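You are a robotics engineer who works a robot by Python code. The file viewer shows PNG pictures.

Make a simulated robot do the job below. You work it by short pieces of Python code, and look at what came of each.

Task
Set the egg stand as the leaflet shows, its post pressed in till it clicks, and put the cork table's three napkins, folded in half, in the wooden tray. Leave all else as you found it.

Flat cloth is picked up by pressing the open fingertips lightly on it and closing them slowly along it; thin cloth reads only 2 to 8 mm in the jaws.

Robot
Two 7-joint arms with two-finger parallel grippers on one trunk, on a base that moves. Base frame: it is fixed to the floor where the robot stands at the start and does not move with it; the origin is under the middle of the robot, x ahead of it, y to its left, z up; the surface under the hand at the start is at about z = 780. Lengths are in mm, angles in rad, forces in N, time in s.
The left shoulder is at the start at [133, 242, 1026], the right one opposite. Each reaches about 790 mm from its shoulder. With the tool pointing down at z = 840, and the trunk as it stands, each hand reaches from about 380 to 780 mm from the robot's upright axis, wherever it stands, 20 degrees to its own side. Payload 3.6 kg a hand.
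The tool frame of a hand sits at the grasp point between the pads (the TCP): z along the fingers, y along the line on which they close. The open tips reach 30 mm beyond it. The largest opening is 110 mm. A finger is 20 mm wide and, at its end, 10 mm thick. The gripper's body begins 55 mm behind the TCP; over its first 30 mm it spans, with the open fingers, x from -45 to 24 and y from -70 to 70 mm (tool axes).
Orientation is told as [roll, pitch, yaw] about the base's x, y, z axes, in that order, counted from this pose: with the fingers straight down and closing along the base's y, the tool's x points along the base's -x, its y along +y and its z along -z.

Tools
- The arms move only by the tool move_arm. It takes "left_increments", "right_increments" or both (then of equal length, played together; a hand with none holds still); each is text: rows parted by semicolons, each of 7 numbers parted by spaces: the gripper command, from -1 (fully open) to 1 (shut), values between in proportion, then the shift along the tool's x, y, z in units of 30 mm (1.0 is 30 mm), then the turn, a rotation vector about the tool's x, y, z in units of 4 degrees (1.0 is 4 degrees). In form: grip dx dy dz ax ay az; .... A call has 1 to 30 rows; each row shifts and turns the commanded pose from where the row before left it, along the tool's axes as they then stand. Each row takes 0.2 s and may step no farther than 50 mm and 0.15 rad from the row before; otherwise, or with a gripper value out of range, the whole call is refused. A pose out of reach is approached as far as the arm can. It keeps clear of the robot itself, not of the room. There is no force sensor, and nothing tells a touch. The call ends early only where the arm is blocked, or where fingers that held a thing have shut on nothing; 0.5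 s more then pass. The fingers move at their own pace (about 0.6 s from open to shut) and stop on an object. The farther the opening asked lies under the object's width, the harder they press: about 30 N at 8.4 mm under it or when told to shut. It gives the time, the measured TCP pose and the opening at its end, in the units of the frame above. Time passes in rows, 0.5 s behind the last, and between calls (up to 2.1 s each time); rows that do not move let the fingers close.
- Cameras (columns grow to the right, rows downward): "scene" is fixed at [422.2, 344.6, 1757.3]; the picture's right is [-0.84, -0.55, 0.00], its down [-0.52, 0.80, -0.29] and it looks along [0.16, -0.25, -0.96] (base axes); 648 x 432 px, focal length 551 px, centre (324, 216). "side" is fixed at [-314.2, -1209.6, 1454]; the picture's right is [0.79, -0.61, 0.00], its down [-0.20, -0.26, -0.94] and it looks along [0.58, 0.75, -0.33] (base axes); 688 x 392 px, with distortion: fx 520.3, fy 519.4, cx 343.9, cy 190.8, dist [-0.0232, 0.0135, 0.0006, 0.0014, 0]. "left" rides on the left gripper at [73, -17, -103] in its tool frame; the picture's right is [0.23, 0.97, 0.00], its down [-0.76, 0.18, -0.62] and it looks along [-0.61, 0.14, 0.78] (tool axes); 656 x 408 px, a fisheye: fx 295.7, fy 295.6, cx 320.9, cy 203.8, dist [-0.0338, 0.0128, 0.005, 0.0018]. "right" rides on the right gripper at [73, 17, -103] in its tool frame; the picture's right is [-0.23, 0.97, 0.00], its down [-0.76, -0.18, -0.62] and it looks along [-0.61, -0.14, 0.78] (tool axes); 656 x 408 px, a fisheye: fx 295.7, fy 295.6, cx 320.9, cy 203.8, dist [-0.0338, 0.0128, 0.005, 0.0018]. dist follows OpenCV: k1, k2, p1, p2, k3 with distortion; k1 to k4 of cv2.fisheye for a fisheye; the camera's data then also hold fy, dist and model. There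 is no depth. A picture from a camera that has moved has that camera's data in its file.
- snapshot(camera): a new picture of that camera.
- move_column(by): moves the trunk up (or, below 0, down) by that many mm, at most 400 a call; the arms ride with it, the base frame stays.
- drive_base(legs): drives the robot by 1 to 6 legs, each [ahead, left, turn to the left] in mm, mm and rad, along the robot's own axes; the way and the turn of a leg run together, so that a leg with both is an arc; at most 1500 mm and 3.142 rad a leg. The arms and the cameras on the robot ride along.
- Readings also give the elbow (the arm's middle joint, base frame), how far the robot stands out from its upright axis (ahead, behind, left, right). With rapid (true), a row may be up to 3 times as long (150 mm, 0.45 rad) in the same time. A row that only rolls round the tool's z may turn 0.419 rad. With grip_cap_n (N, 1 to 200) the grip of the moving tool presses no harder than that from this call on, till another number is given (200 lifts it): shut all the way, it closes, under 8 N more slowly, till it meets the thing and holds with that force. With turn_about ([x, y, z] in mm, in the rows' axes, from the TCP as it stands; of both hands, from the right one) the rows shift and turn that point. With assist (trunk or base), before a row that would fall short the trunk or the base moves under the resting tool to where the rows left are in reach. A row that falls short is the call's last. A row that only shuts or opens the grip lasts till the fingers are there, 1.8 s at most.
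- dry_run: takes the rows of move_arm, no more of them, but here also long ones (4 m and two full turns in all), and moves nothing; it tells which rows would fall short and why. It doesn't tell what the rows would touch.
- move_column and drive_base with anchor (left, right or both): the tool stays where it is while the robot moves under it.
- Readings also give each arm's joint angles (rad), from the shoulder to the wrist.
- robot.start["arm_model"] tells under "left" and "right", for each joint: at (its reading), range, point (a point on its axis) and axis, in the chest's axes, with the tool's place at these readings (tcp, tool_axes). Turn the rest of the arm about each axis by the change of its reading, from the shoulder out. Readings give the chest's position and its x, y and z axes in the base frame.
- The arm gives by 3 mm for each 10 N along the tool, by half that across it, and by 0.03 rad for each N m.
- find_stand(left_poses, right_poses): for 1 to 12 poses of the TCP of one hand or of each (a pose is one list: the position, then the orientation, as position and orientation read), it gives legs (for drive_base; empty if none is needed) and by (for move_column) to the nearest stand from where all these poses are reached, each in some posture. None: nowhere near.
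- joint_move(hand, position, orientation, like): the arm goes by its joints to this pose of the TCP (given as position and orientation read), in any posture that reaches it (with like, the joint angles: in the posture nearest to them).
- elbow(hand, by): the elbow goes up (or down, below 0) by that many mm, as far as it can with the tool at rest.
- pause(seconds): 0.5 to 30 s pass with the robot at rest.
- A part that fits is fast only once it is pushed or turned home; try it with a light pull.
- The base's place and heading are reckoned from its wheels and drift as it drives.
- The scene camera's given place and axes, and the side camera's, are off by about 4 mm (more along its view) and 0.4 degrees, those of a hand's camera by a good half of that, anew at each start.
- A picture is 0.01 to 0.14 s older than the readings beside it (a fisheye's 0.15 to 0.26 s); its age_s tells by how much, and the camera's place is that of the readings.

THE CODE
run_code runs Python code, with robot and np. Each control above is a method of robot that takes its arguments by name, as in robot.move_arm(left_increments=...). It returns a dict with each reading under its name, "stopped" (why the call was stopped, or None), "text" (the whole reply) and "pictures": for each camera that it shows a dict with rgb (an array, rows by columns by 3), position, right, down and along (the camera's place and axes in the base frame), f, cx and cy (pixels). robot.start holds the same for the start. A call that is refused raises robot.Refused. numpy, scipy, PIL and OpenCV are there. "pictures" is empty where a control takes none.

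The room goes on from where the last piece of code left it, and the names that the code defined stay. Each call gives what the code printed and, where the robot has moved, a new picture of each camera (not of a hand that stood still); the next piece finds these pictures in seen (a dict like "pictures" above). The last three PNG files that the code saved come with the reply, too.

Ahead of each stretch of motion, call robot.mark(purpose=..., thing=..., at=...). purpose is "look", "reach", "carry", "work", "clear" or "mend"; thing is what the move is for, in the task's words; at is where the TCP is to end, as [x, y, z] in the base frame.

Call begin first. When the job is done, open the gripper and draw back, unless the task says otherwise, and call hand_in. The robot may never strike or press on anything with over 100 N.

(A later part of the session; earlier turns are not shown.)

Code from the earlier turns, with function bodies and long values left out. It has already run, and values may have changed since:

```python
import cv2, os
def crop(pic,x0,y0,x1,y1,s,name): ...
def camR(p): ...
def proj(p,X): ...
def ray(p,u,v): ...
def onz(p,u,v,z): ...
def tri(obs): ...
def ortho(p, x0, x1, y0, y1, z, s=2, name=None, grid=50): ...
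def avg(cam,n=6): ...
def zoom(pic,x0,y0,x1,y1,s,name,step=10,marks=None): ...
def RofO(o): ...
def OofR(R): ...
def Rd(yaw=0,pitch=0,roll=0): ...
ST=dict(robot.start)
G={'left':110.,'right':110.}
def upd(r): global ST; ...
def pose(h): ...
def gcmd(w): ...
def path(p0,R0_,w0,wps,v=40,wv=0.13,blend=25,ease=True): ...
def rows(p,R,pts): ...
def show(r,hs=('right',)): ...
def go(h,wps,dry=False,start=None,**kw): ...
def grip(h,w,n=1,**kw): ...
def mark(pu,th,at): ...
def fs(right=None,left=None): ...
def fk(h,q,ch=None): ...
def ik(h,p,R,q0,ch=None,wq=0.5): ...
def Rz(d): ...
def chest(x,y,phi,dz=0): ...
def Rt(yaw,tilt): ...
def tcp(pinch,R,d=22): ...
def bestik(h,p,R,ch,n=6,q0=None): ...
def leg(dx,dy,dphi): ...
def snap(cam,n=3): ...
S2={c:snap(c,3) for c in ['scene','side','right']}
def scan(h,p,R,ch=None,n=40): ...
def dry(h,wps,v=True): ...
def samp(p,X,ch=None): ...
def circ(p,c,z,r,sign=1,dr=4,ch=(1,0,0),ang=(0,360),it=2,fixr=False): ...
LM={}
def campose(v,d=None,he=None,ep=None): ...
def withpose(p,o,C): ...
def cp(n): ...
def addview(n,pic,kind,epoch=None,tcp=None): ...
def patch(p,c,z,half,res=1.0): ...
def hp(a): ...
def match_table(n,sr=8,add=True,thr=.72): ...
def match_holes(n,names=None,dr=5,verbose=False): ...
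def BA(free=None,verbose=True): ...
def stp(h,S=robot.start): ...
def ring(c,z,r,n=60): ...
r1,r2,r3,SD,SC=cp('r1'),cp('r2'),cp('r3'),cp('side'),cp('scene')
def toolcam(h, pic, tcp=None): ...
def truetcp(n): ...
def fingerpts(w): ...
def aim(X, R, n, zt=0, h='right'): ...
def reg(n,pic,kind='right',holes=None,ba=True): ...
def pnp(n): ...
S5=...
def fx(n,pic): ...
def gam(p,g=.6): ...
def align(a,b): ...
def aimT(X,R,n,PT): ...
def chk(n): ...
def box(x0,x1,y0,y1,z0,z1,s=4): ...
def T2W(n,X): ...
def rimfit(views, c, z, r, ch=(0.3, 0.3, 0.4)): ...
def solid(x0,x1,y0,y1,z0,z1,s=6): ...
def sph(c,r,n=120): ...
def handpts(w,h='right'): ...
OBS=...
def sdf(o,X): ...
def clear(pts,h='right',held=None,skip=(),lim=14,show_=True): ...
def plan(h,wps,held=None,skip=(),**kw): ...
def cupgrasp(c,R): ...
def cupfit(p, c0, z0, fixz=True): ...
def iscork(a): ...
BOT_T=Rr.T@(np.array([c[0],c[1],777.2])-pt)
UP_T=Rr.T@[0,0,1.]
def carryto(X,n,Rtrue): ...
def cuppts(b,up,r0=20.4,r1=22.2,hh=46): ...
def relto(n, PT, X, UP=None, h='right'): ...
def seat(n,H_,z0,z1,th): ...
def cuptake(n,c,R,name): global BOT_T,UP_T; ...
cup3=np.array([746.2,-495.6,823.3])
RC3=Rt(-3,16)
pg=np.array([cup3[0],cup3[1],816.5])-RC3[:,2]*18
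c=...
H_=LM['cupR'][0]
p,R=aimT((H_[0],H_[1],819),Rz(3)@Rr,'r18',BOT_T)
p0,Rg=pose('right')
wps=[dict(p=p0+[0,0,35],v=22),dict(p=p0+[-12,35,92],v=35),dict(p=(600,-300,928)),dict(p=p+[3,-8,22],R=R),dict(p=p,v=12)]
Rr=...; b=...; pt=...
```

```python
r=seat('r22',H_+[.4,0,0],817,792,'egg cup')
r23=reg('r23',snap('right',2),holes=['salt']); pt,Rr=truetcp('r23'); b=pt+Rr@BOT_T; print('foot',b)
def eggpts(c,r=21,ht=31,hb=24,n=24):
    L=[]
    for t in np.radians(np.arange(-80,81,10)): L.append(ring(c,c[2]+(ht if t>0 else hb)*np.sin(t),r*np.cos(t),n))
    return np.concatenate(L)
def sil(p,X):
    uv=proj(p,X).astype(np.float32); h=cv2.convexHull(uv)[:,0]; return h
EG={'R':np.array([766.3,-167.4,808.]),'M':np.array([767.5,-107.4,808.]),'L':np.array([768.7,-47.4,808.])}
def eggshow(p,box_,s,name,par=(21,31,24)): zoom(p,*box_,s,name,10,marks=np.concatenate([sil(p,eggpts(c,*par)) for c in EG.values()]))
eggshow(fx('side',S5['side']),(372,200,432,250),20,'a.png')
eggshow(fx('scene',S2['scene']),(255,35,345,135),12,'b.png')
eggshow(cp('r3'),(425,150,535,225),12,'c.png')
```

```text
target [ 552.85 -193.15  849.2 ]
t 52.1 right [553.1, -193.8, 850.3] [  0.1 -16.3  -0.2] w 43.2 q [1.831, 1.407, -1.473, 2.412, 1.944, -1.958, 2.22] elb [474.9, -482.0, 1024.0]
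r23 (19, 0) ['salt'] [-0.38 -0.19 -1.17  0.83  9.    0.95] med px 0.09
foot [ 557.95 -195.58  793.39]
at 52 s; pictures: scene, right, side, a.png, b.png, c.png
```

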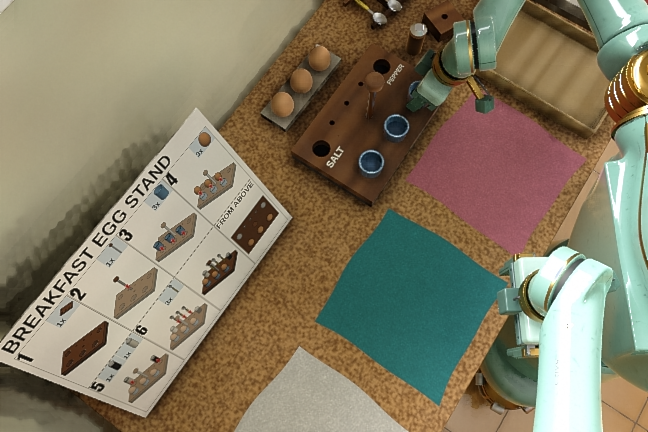

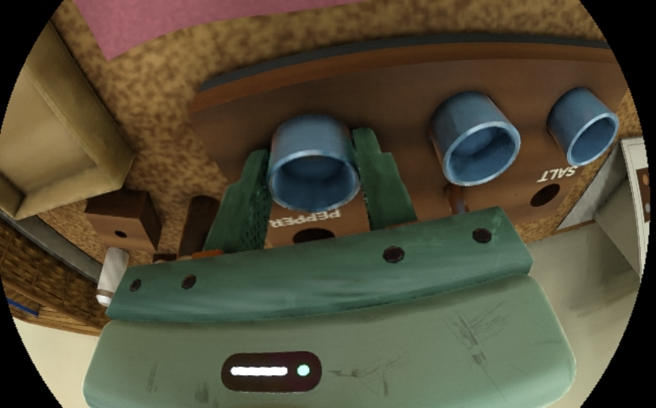

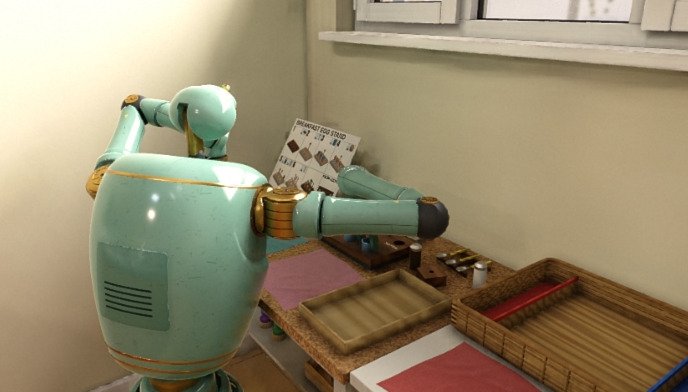

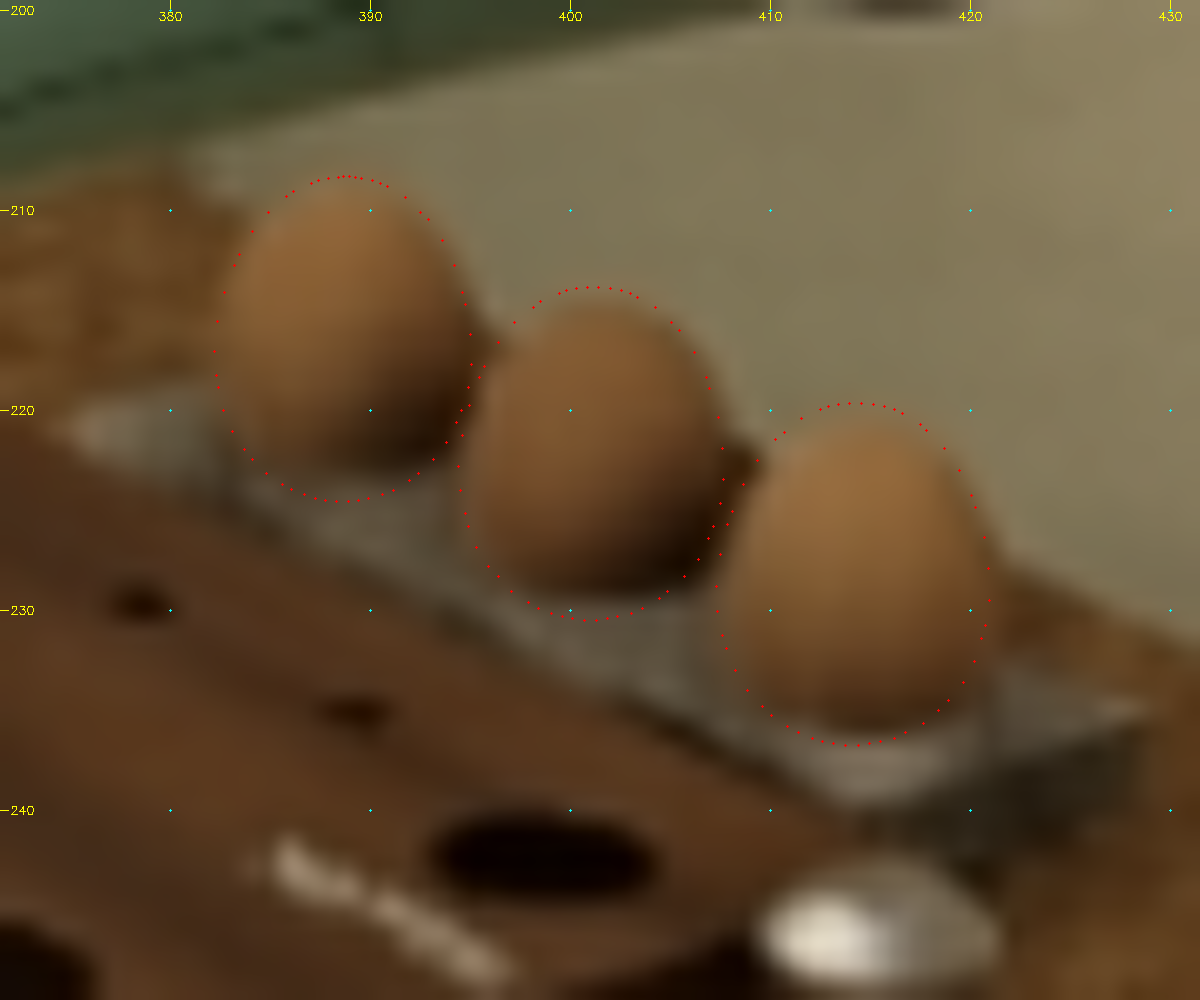

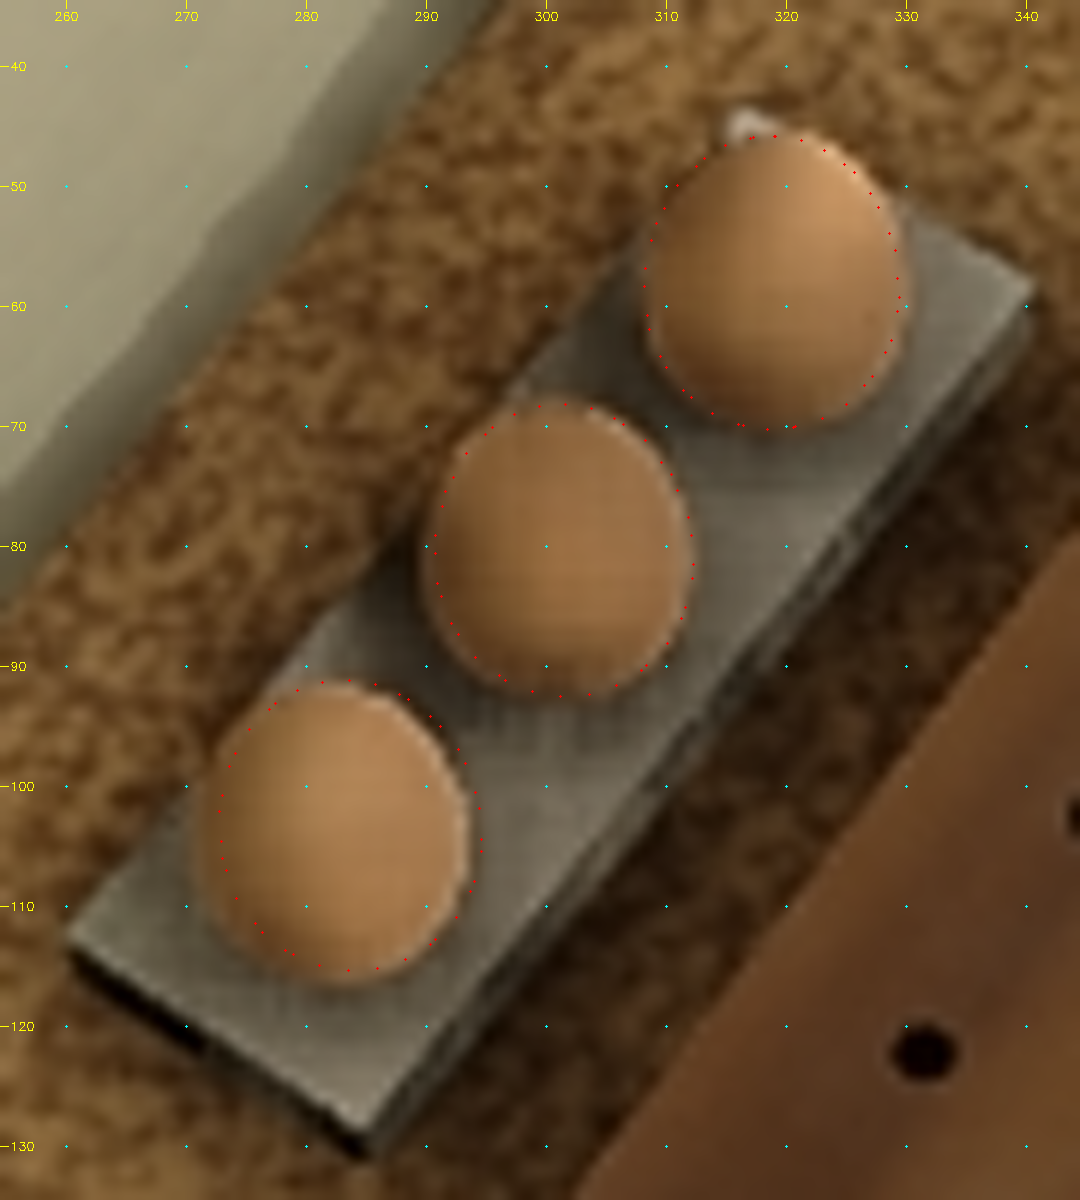

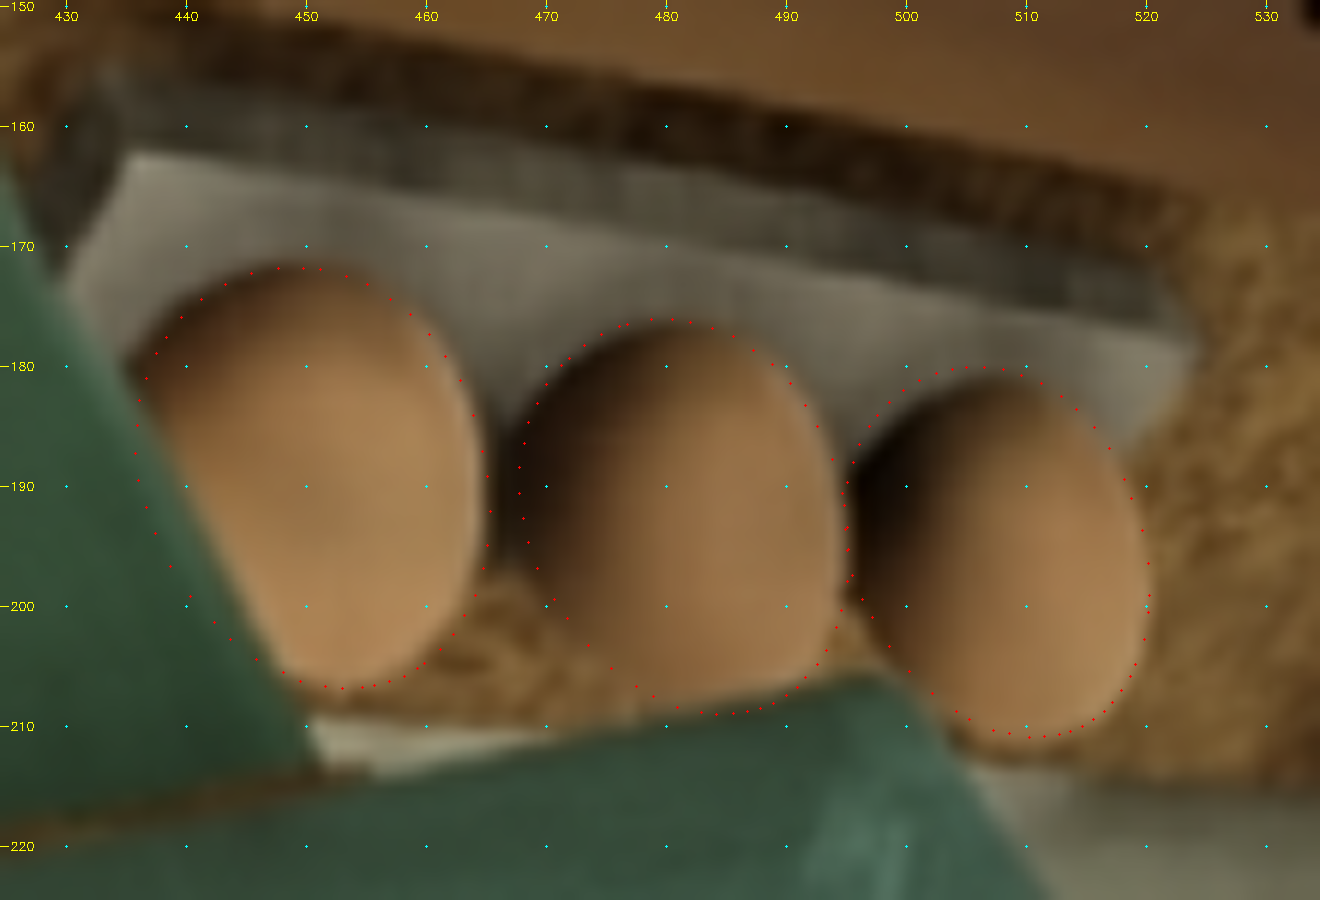

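```python
EG={'R':np.array([766.0,-167.5,806.]),'M':np.array([768.3,-107.4,806.]),'L':np.array([770.8,-47.3,806.])}
for k,c in EG.items(): OBS['egg'+k]=('c',c[0],c[1],21.7,777,837)
OBS['cupinR']=('c',558,-195,22.3,793,839.3)
print(tri([(cp('r3'),435.5,162.3),(SC,340.5,58.3)]),tri([(cp('r3'),524,178),(SC,284.5,128.5)]))
mark('clear','egg cup',pose('right')[0]+[0,0,45]); grip('right',62)
RE=Rt(32,12)
pg=EG['R']-RE[:,2]*24; p0,Rg=pose('right')
wps=[dict(p=p0+[0,0,42],v=25),dict(p=(610,-200,920),R=Rt(10,14)),dict(p=pg+[-25,-10,72],R=RE,w=60),dict(p=pg+[0,0,48],v=20)]
if plan('right',wps,v=45):
    mark('reach','egg',pg+[0,0,48]); r=go('right',wps,v=45)
    r24=reg('r24',snap('right',3),holes=['spL','spM','spR','pepper','salt'])
    eggshow(r24,(220,40,480,240),5,'a.png',(21.5,31,24.5))
```

```text
(array([ 736.14, -200.5 ,  792.45]), [0.0, 0.0]) (array([744.14, -11.48, 790.83]), [0.0, 0.0])
t 52.6 right [552.9, -194.1, 849.6] [  0.  -16.2  -0.2] w 62.1 q [1.829, 1.408, -1.473, 2.414, 1.944, -1.958, 2.22] elb [474.0, -482.8, 1023.0]
clear: {('finger', 'stand'): (13.5, 0.0), ('finger', 'cupinR'): (7.8, 0.0), ('finger', 'eggR'): (13.1, 9.0), ('finger', 'eggM'): (13.6, 9.0)}
10 every row is in reach
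t 55.0 right [762.1, -170.6, 877.8] [ -0.1 -11.9  31.9] w 59.1 q [1.758, 1.072, -1.241, 1.414, 2.016, -1.911, 0.955] elb [530.0, -396.1, 1011.1]
r24 (69, 4) ['spL', 'salt'] [-4.13  0.36  2.74  6.37  8.2   2.89] med px 0.10
at 55 s; pictures: scene, right, side, a.png
```

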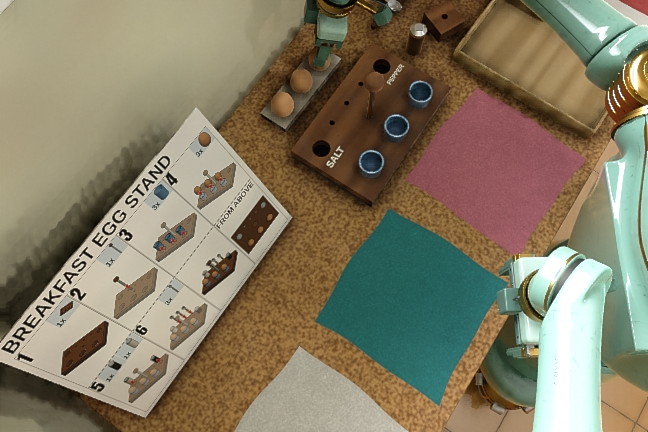

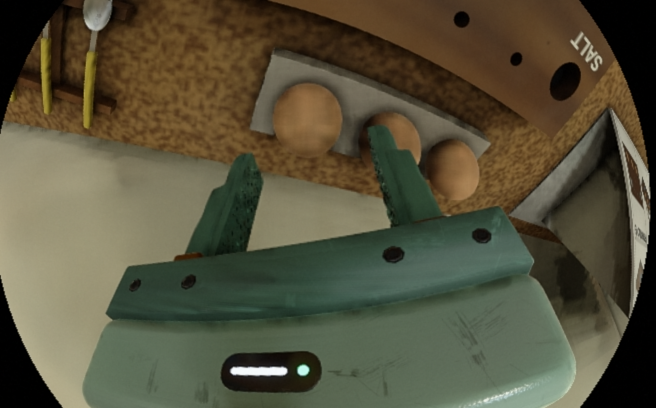

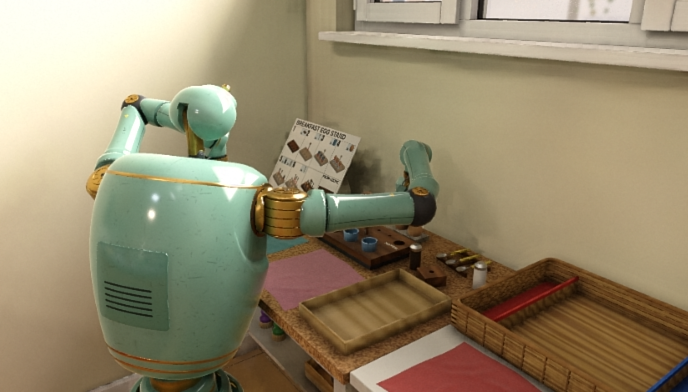

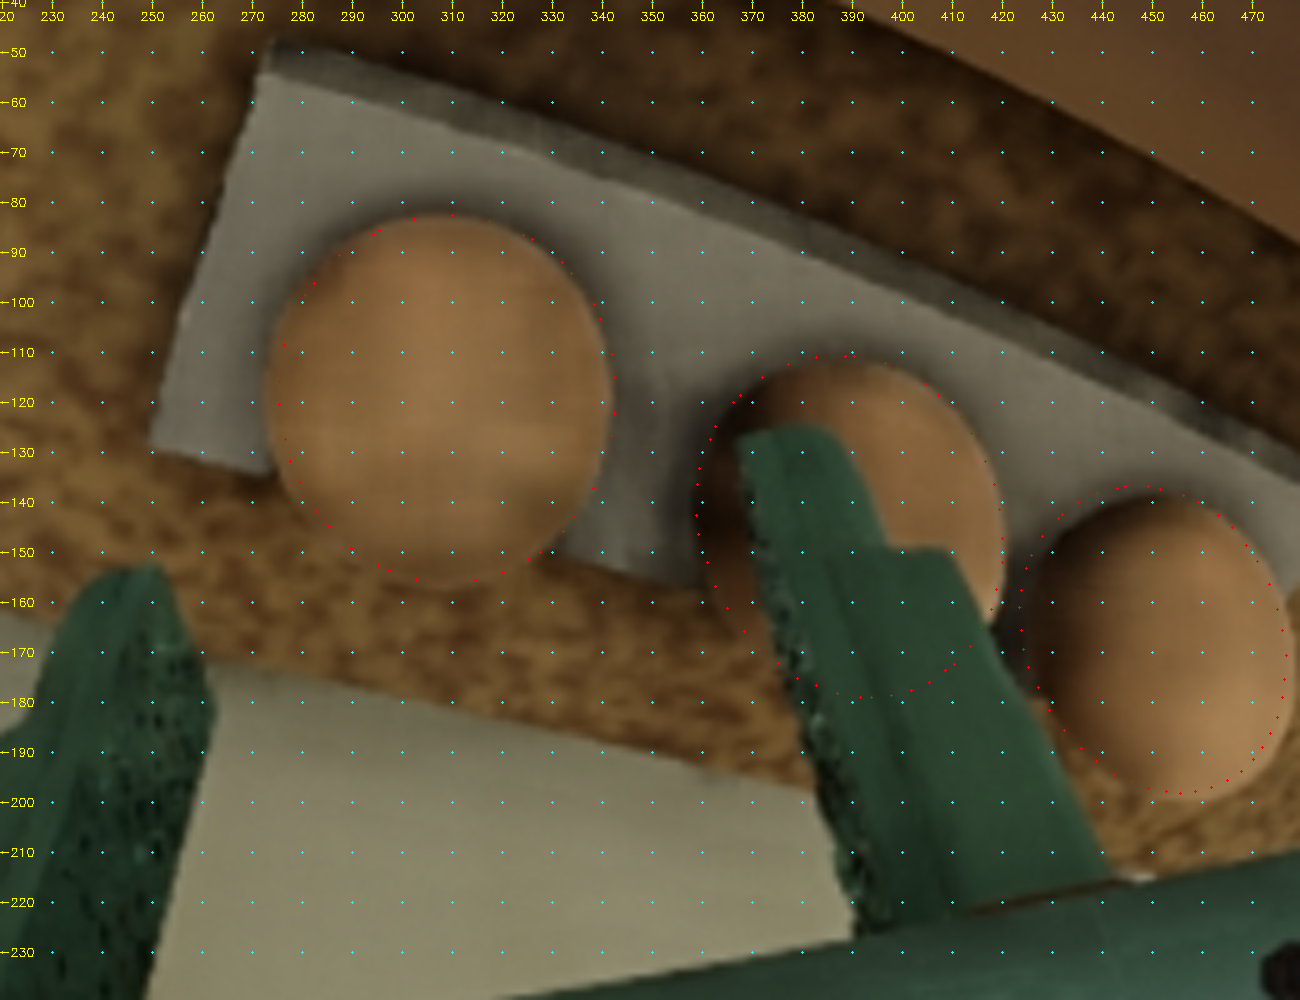

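```python
EG['R']=np.array([766.5,-168.2,806.]); EG['L']=np.array([771.5,-46.3,806.])
def eggtake(n,k,name):
    global EGG_T,UP_T
    p,R=aim(EG[k],RE,n,22.5); mark('reach','egg',p)
    wps=[dict(p=p+[0,0,25],R=R,w=56),dict(p=p,v=15)]
    clear(path(*pose('right'),G['right'],wps,v=20))
    go('right',wps,v=20); grip('right',0,grip_cap_n=9)
    q=reg(name,snap('right',3),holes=[]); pt,Rr=truetcp(name); EGG_T=Rr.T@(EG[k]-pt); UP_T=Rr.T@[0,0,1.]; print(EGG_T)
    eggshow(q,(220,80,420,240),7,'a.png',(21.8,31,24.5)); return Rr
Rr=eggtake('r24','R','r25')
```

```text
clear: {('finger', 'eggR'): (3.8, 4.0), ('finger', 'eggM'): (1.3, 2.0), ('finger', 'eggtray'): (-3.5, 4.0)}
t 56.2 right [765.9, -169.8, 828.3] [ -0.6 -12.6  32. ] w 56.1 q [1.662, 1.072, -1.272, 1.407, 1.895, -1.733, 0.873] elb [527.2, -397.0, 996.2]
t 57.9 right [765.7, -170.0, 828.4] [ -0.4 -12.5  32. ] w 43.0 q [1.662, 1.072, -1.271, 1.403, 1.901, -1.735, 0.871] elb [527.2, -397.0, 996.2]
r25 (32, 2) [] [-0.7   1.73 -1.36  6.74  7.72  1.74] med px 0.12
[ 3.21 -0.8  20.83]
at 58 s; pictures: scene, right, side, a.png
```

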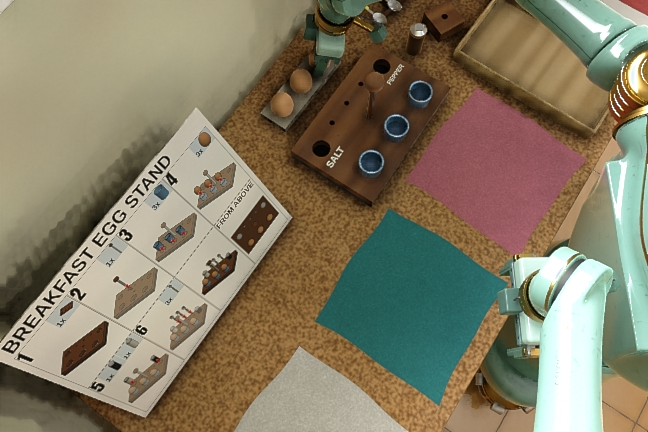

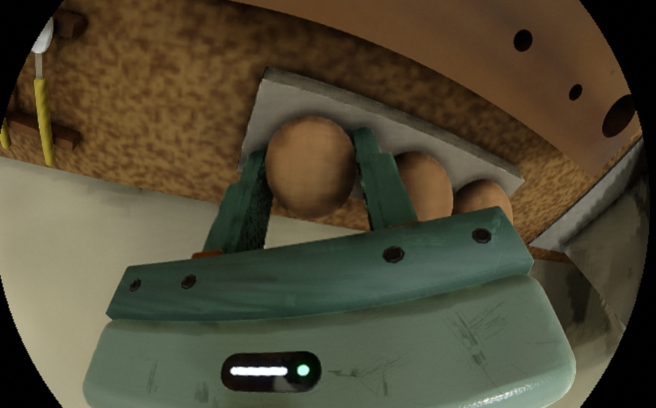

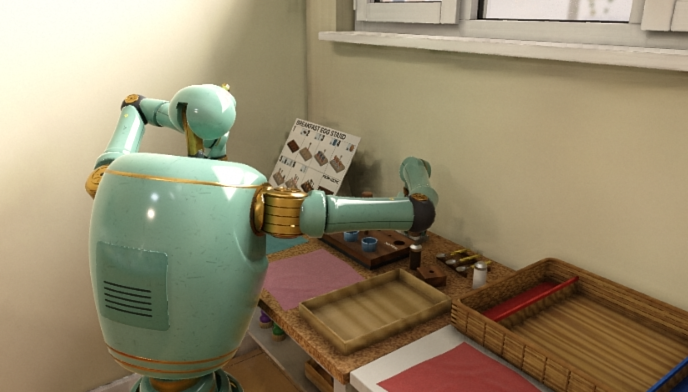

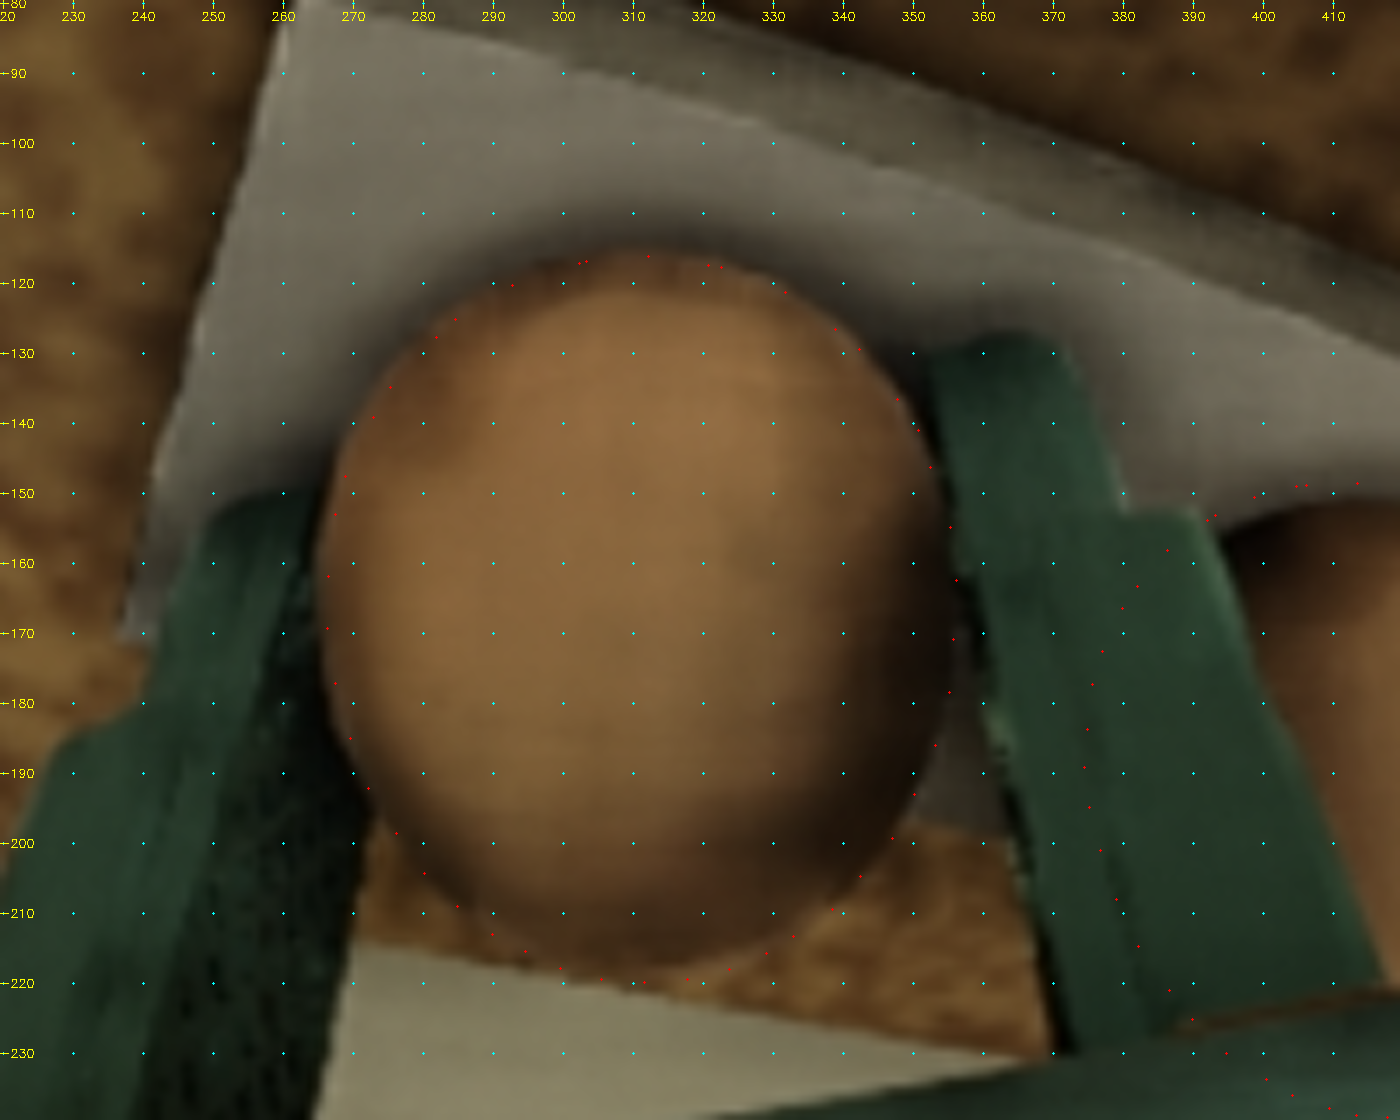

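```python
OBS['eggtray']=('b',736,806,-201,-11,777,792); OBS.pop('eggR')
def heldegg(): return (43,eggpts((0,0,0),21.8,31,24.5,16)@align(np.array([0,0,1.]),UP_T).T+EGG_T)
H_=LM['cupM'][0]
p,R=aimT((H_[0],H_[1],861),Rz(-32)@Rr,'r18',EGG_T); p0,Rg=pose('right'); print(p)
wps=[dict(p=p0+[0,0,40],v=20),dict(p=p0+[-35,-25,88],v=30),dict(p=(620,-205,918),R=Rt(10,12)),dict(p=(555,-170,916),R=R),dict(p=p+[0,-6,24],v=25),dict(p=p,v=12)]
if plan('right',wps,held=heldegg(),v=36):
    mark('carry','egg',p); r=go('right',wps,v=36)
    r26=reg('r26',snap('right',3),holes=['pepper','salt'])
    pt,Rr=truetcp('r26'); b=pt+Rr@EGG_T; print(b,H_,Rr@UP_T*100)
    zoom(r26,220,60,420,240,7,'a.png',10,marks=np.r_[sil(r26,eggpts(b,21.8,31,24.5)),proj(r26,ring(H_,839.3,19.1))])
    q=fx('scene',snap('scene',2)); zoom(q,360,80,440,160,12,'b.png',10,marks=sil(q,eggpts(b,21.8,31,24.5)))
```

```text
[ 558.68 -108.38  883.58]
clear: {('finger', 'eggM'): (4.6, 0.0), ('finger', 'eggtray'): (13.1, 0.0), ('held', 'eggtray'): (-0.4, 0.0), ('held', 'cupinM'): (-0.9, 14.0), ('body', 'knob'): (12.1, 14.0), ('finger', 'cupinM'): (12.7, 14.0)}
15 every row is in reach
t 61.3 right [559.2, -107.5, 880.1] [  0.1 -12.4  -0.2] w 43.0 q [1.909, 1.077, -1.449, 2.203, 2.161, -2.105, 2.41] elb [529.0, -396.0, 1034.1]
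r26 (63, 4) ['salt'] [-0.59 -0.86  1.04 -2.58  3.6   0.18] med px 0.10
[ 559.85 -109.18  860.1 ] [ 559.61 -109.75  813.41] [  0.26   0.36 100.  ]
at 61 s; pictures: scene, right, side, a.png, b.png
```

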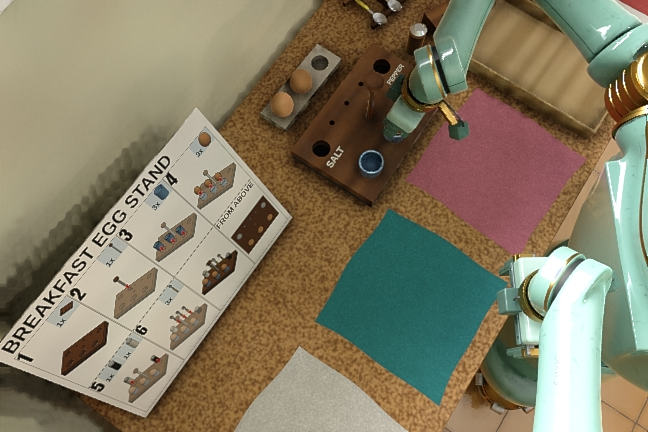

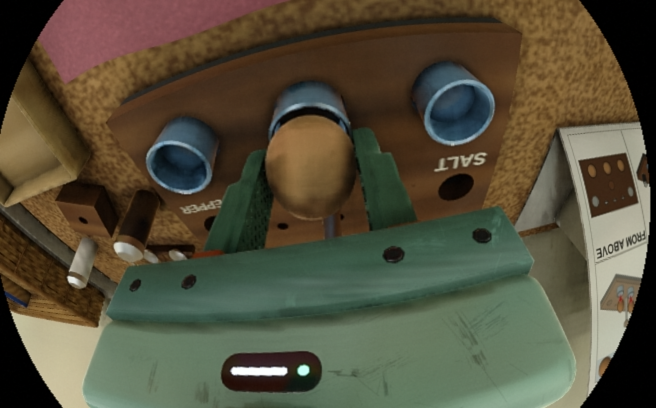

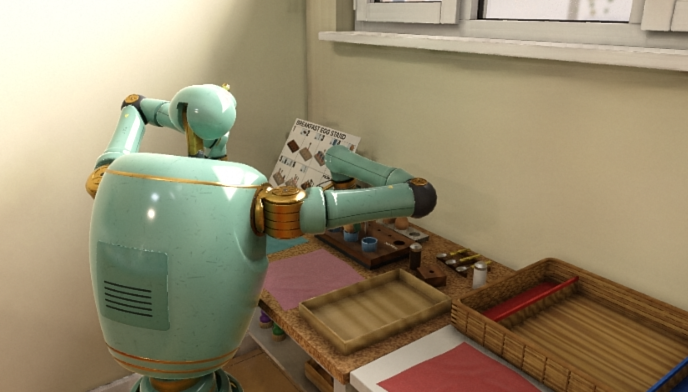

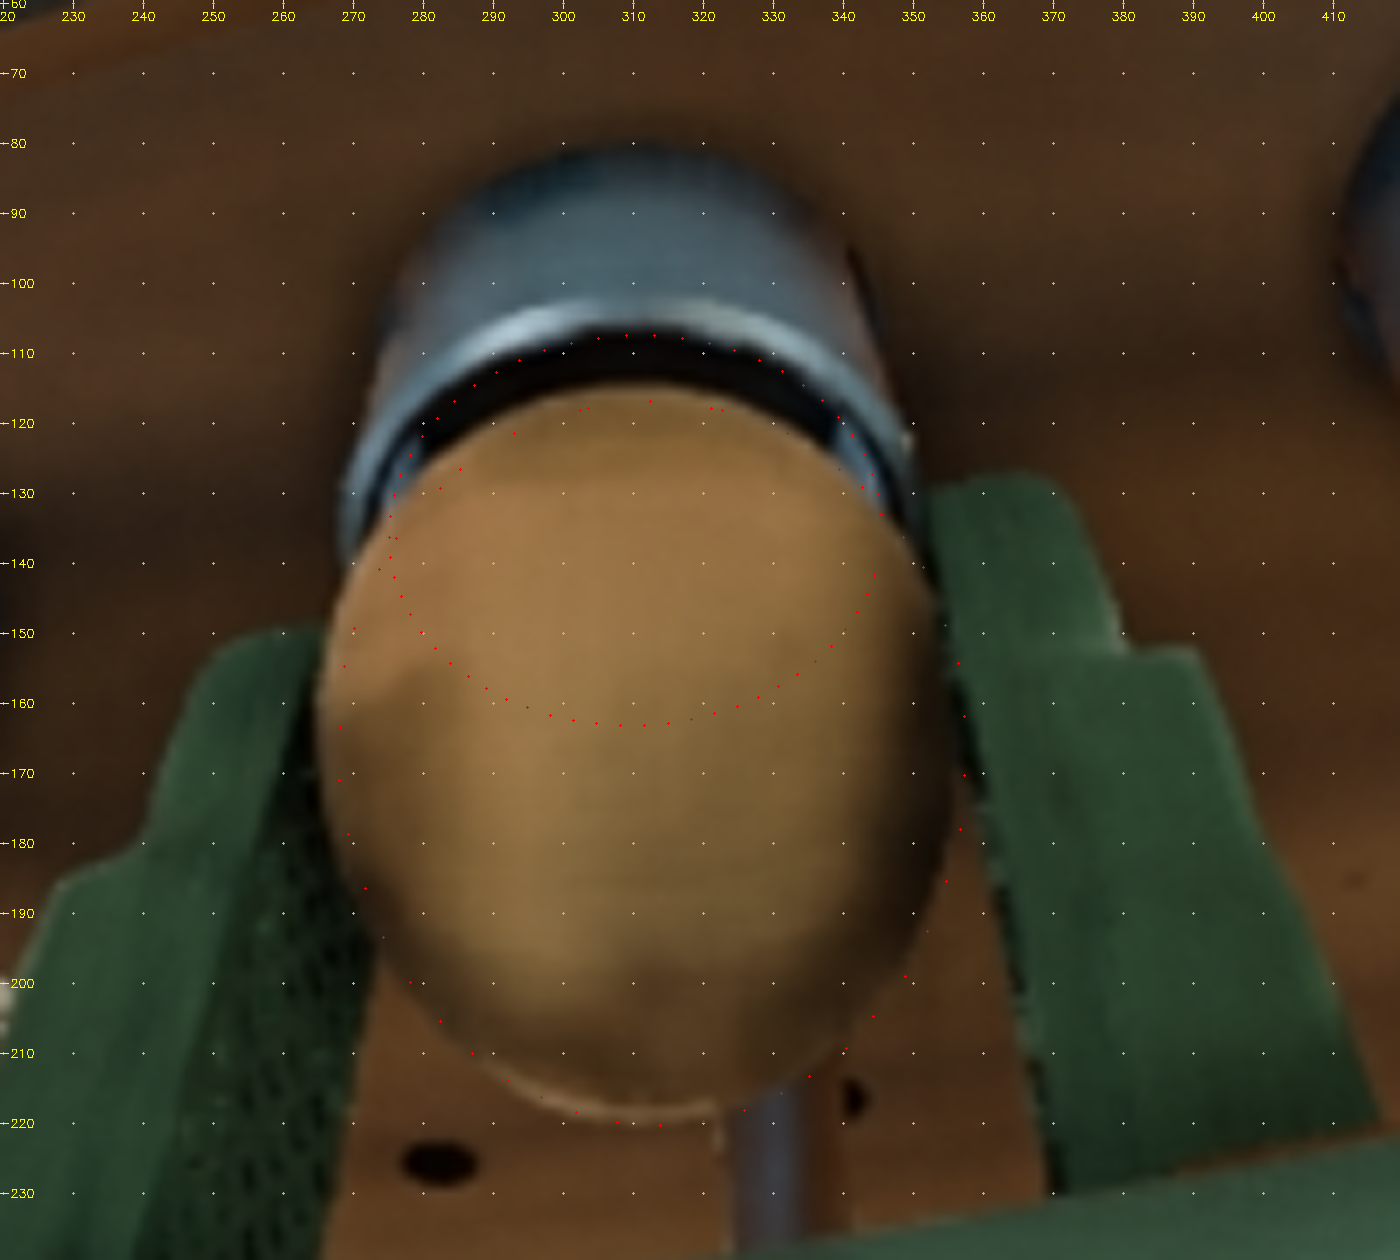

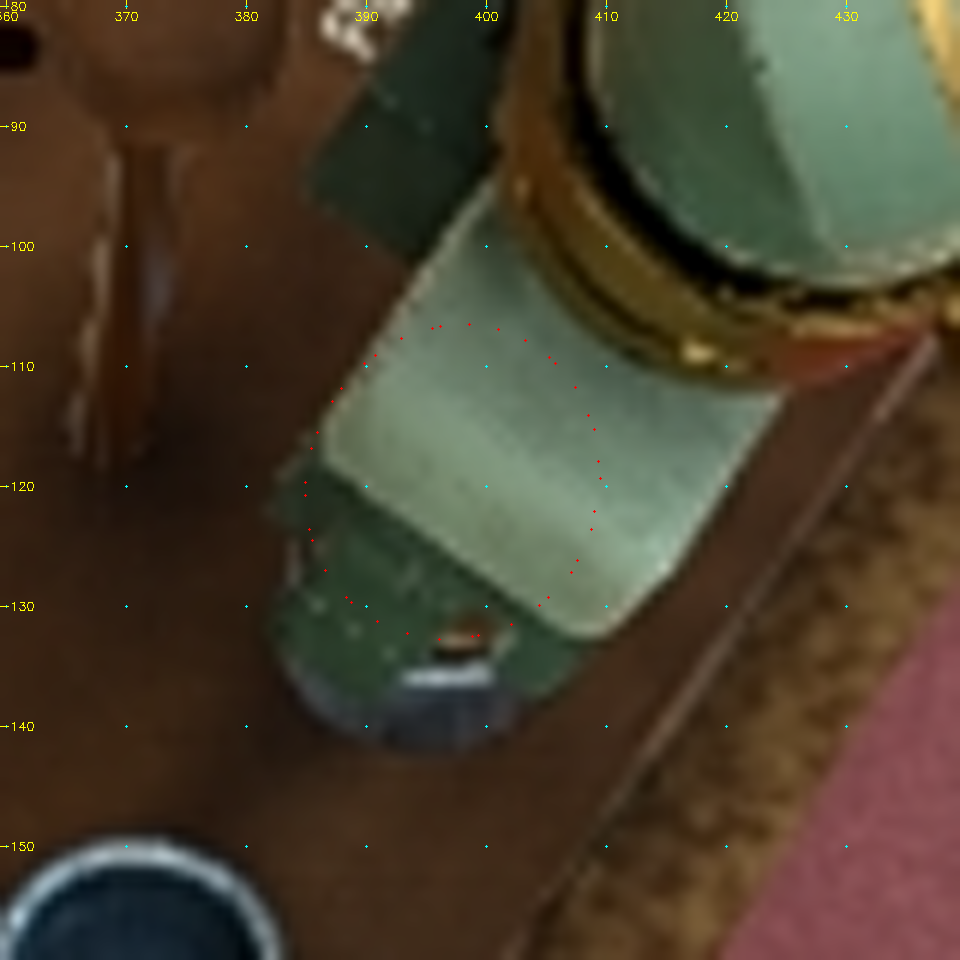

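```python
def eggset(n,H_,off=(0.5,0.5)):
    p,R=relto(n,EGG_T,(H_[0]+off[0],H_[1]+off[1],851.7)); mark('carry','egg',p); print('target',p)
    go('right',[dict(p=p)],v=5); mark('clear','egg',p+[0,0,50]); grip('right',58)
eggset('r26',H_)
OBS['cupinM']=('c',559.6,-109.7,22.3,793,882)
pg=EG['M']-RE[:,2]*24; p0,Rg=pose('right')
wps=[dict(p=p0+[-3,0,50],v=25),dict(p=(556,-175,932)),dict(p=(625,-210,928),R=Rt(12,12)),dict(p=(715,-175,915),R=Rt(25,12)),dict(p=pg+[-4,-8,68],R=RE,w=58),dict(p=pg+[0,0,48],v=20)]
if plan('right',wps,v=45):
    mark('reach','egg',pg+[0,0,48]); r=go('right',wps,v=45)
    r27=reg('r27',snap('right',3),holes=['spL','salt'])
    eggshow(r27,(220,40,480,240),5,'a.png',(21.8,31,24.5))
```

```text
target [ 559.46 -107.57  871.7 ]
t 62.1 right [559.0, -107.7, 874.0] [  0.2 -12.5  -0.2] w 43.0 q [1.89, 1.079, -1.45, 2.204, 2.133, -2.091, 2.403] elb [529.1, -396.1, 1030.0]
t 62.8 right [559.1, -107.8, 871.9] [  0.1 -12.5  -0.2] w 58.0 q [1.885, 1.079, -1.452, 2.206, 2.128, -2.087, 2.403] elb [529.1, -396.0, 1028.9]
clear: {('finger', 'cupinM'): (2.1, 1.5), ('body', 'knob'): (11.9, 0.0), ('finger', 'eggM'): (12.4, 11.0), ('finger', 'eggL'): (13.7, 11.0)}
12 every row is in reach
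t 65.6 right [764.2, -110.2, 877.1] [  0.1 -11.7  32.2] w 58.0 q [1.761, 0.906, -1.23, 1.312, 1.979, -1.934, 1.016] elb [544.9, -346.0, 1009.1]
r27 (76, 1) [] [-0.6   0.58  1.23  3.39  9.18 -6.8 ] med px 0.12
at 66 s; pictures: scene, right, side, a.png
```

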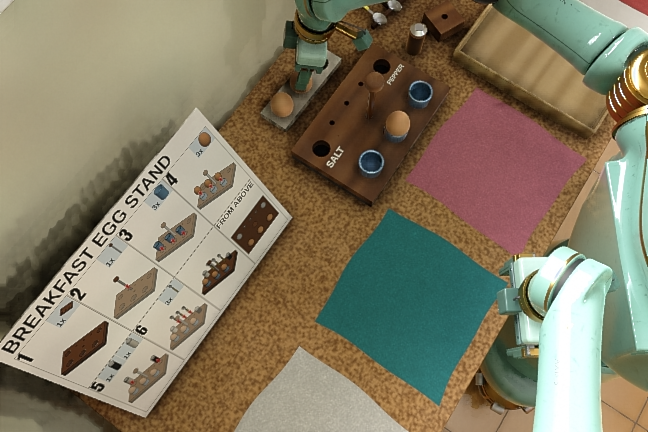

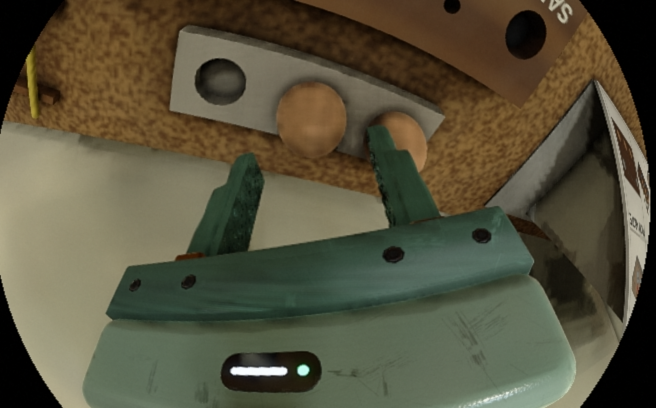

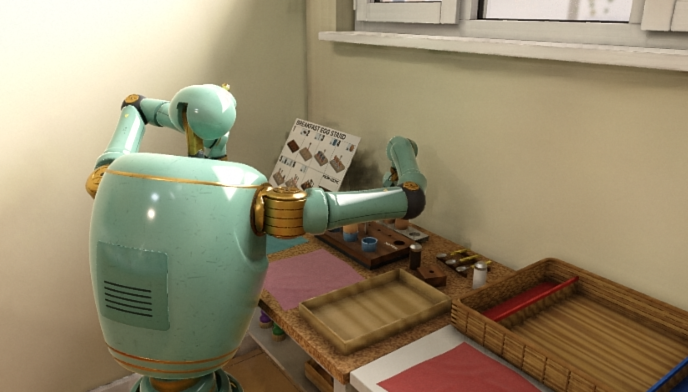

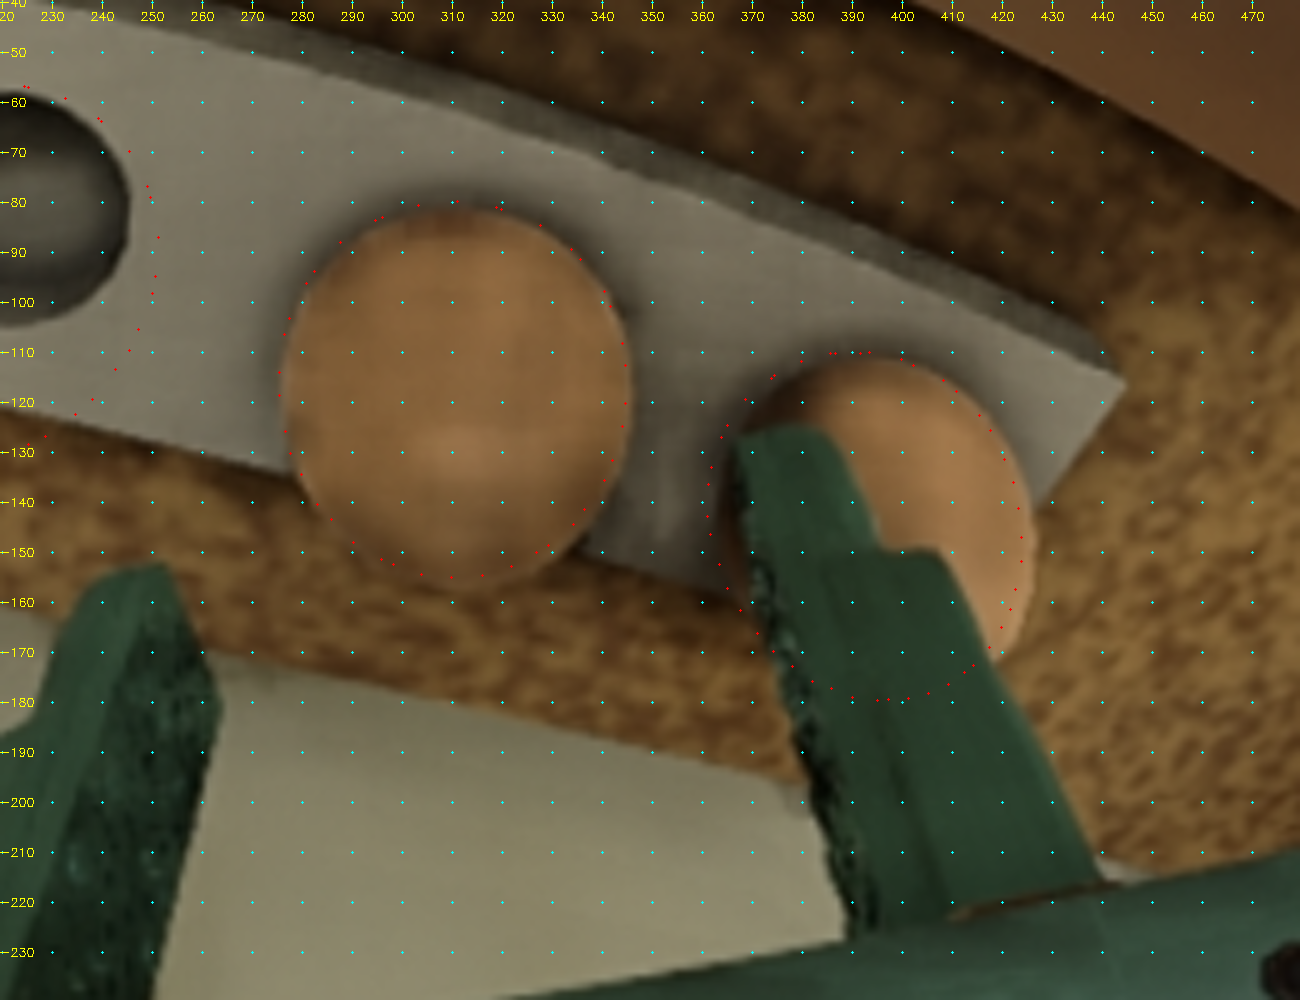

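```python
print(pose('right')[0],G)
EG['M']=np.array([769.0,-106.5,806.]); EG['L']=np.array([772.0,-44.6,806.]); EG.pop('R',None)
for k,c in EG.items(): OBS['egg'+k]=('c',c[0],c[1],21.7,777,837)
def eggtake(n,k,name):
    global EGG_T,UP_T
    p,R=aim(EG[k],RE,n,24.5); mark('reach','egg',p); print('target',p)
    wps=[dict(p=p+[0,0,25],R=R,w=55),dict(p=p,v=15)]
    go('right',wps,v=20); grip('right',0,grip_cap_n=9)
    q=reg(name,snap('right',3),holes=[]); pt,Rr=truetcp(name); EGG_T=Rr.T@(EG[k]-pt); UP_T=Rr.T@[0,0,1.]; print(EGG_T)
    return Rr
Rr=eggtake('r27','M','r28'); OBS.pop('eggM')
if 41<ST['right_width']<45:
    H_=LM['cupR'][0]
    p,R=aimT((H_[0],H_[1],862),Rz(-32)@Rr,'r22',EGG_T); p0,Rg=pose('right'); print(p)
    wps=[dict(p=p0+[0,0,40],v=20),dict(p=p0+[-15,-45,84],v=30),dict(p=(650,-208,916),R=Rt(12,12)),dict(p=p+[10,-2,26],R=R,v=30),dict(p=p,v=12)]
    if plan('right',wps,held=heldegg(),v=36):
        mark('carry','egg',p); r=go('right',wps,v=36)
        r29=reg('r29',snap('right',3),holes=['salt'])
        pt,Rr=truetcp('r29'); b=pt+Rr@EGG_T; print(b,H_,Rr@UP_T*100)
        zoom(r29,220,60,420,240,6,'a.png',10,marks=np.r_[sil(r29,eggpts(b,21.8,31,24.5)),proj(r29,ring(H_,839.3,19.1))])
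```

```text
[ 764.2 -110.2  877.1] {'left': 110.0, 'right': np.float64(58.0)}
target [ 764.7  -108.85  828.74]
t 67.1 right [765.1, -108.6, 828.7] [ -0.5 -12.3  32.4] w 55.0 q [1.688, 0.915, -1.269, 1.328, 1.876, -1.782, 0.96] elb [543.0, -350.1, 990.0]
t 68.2 right [765.0, -109.0, 829.2] [ -0.4 -12.6  32.3] w 43.0 q [1.684, 0.918, -1.265, 1.335, 1.873, -1.777, 0.96] elb [543.1, -351.0, 989.9]
r28 (41, 3) [] [-0.81  1.91 -1.15  5.93  7.61  1.18] med px 0.10
[ 0.46 -2.13 22.48]
[ 553.45 -193.02  885.54]
clear: {('finger', 'eggL'): (8.3, 0.0), ('finger', 'eggtray'): (13.8, 0.0), ('held', 'eggtray'): (-0.7, 0.0), ('held', 'cupinR'): (0.1, 13.0)}
14 every row is in reach
t 71.4 right [553.4, -192.4, 885.2] [  0.  -12.7   0.3] w 43.0 q [1.906, 1.386, -1.403, 2.356, 2.183, -2.084, 2.236] elb [479.0, -478.0, 1032.0]
r29 (45, 11) ['salt'] [ 0.13 -0.3   0.85 -1.13  3.29  0.19] med px 0.19
[ 557.96 -194.83  864.01] [ 557.97 -194.97  813.41] [ -0.2    0.33 100.  ]
at 71 s; pictures: scene, right, side, a.png
```

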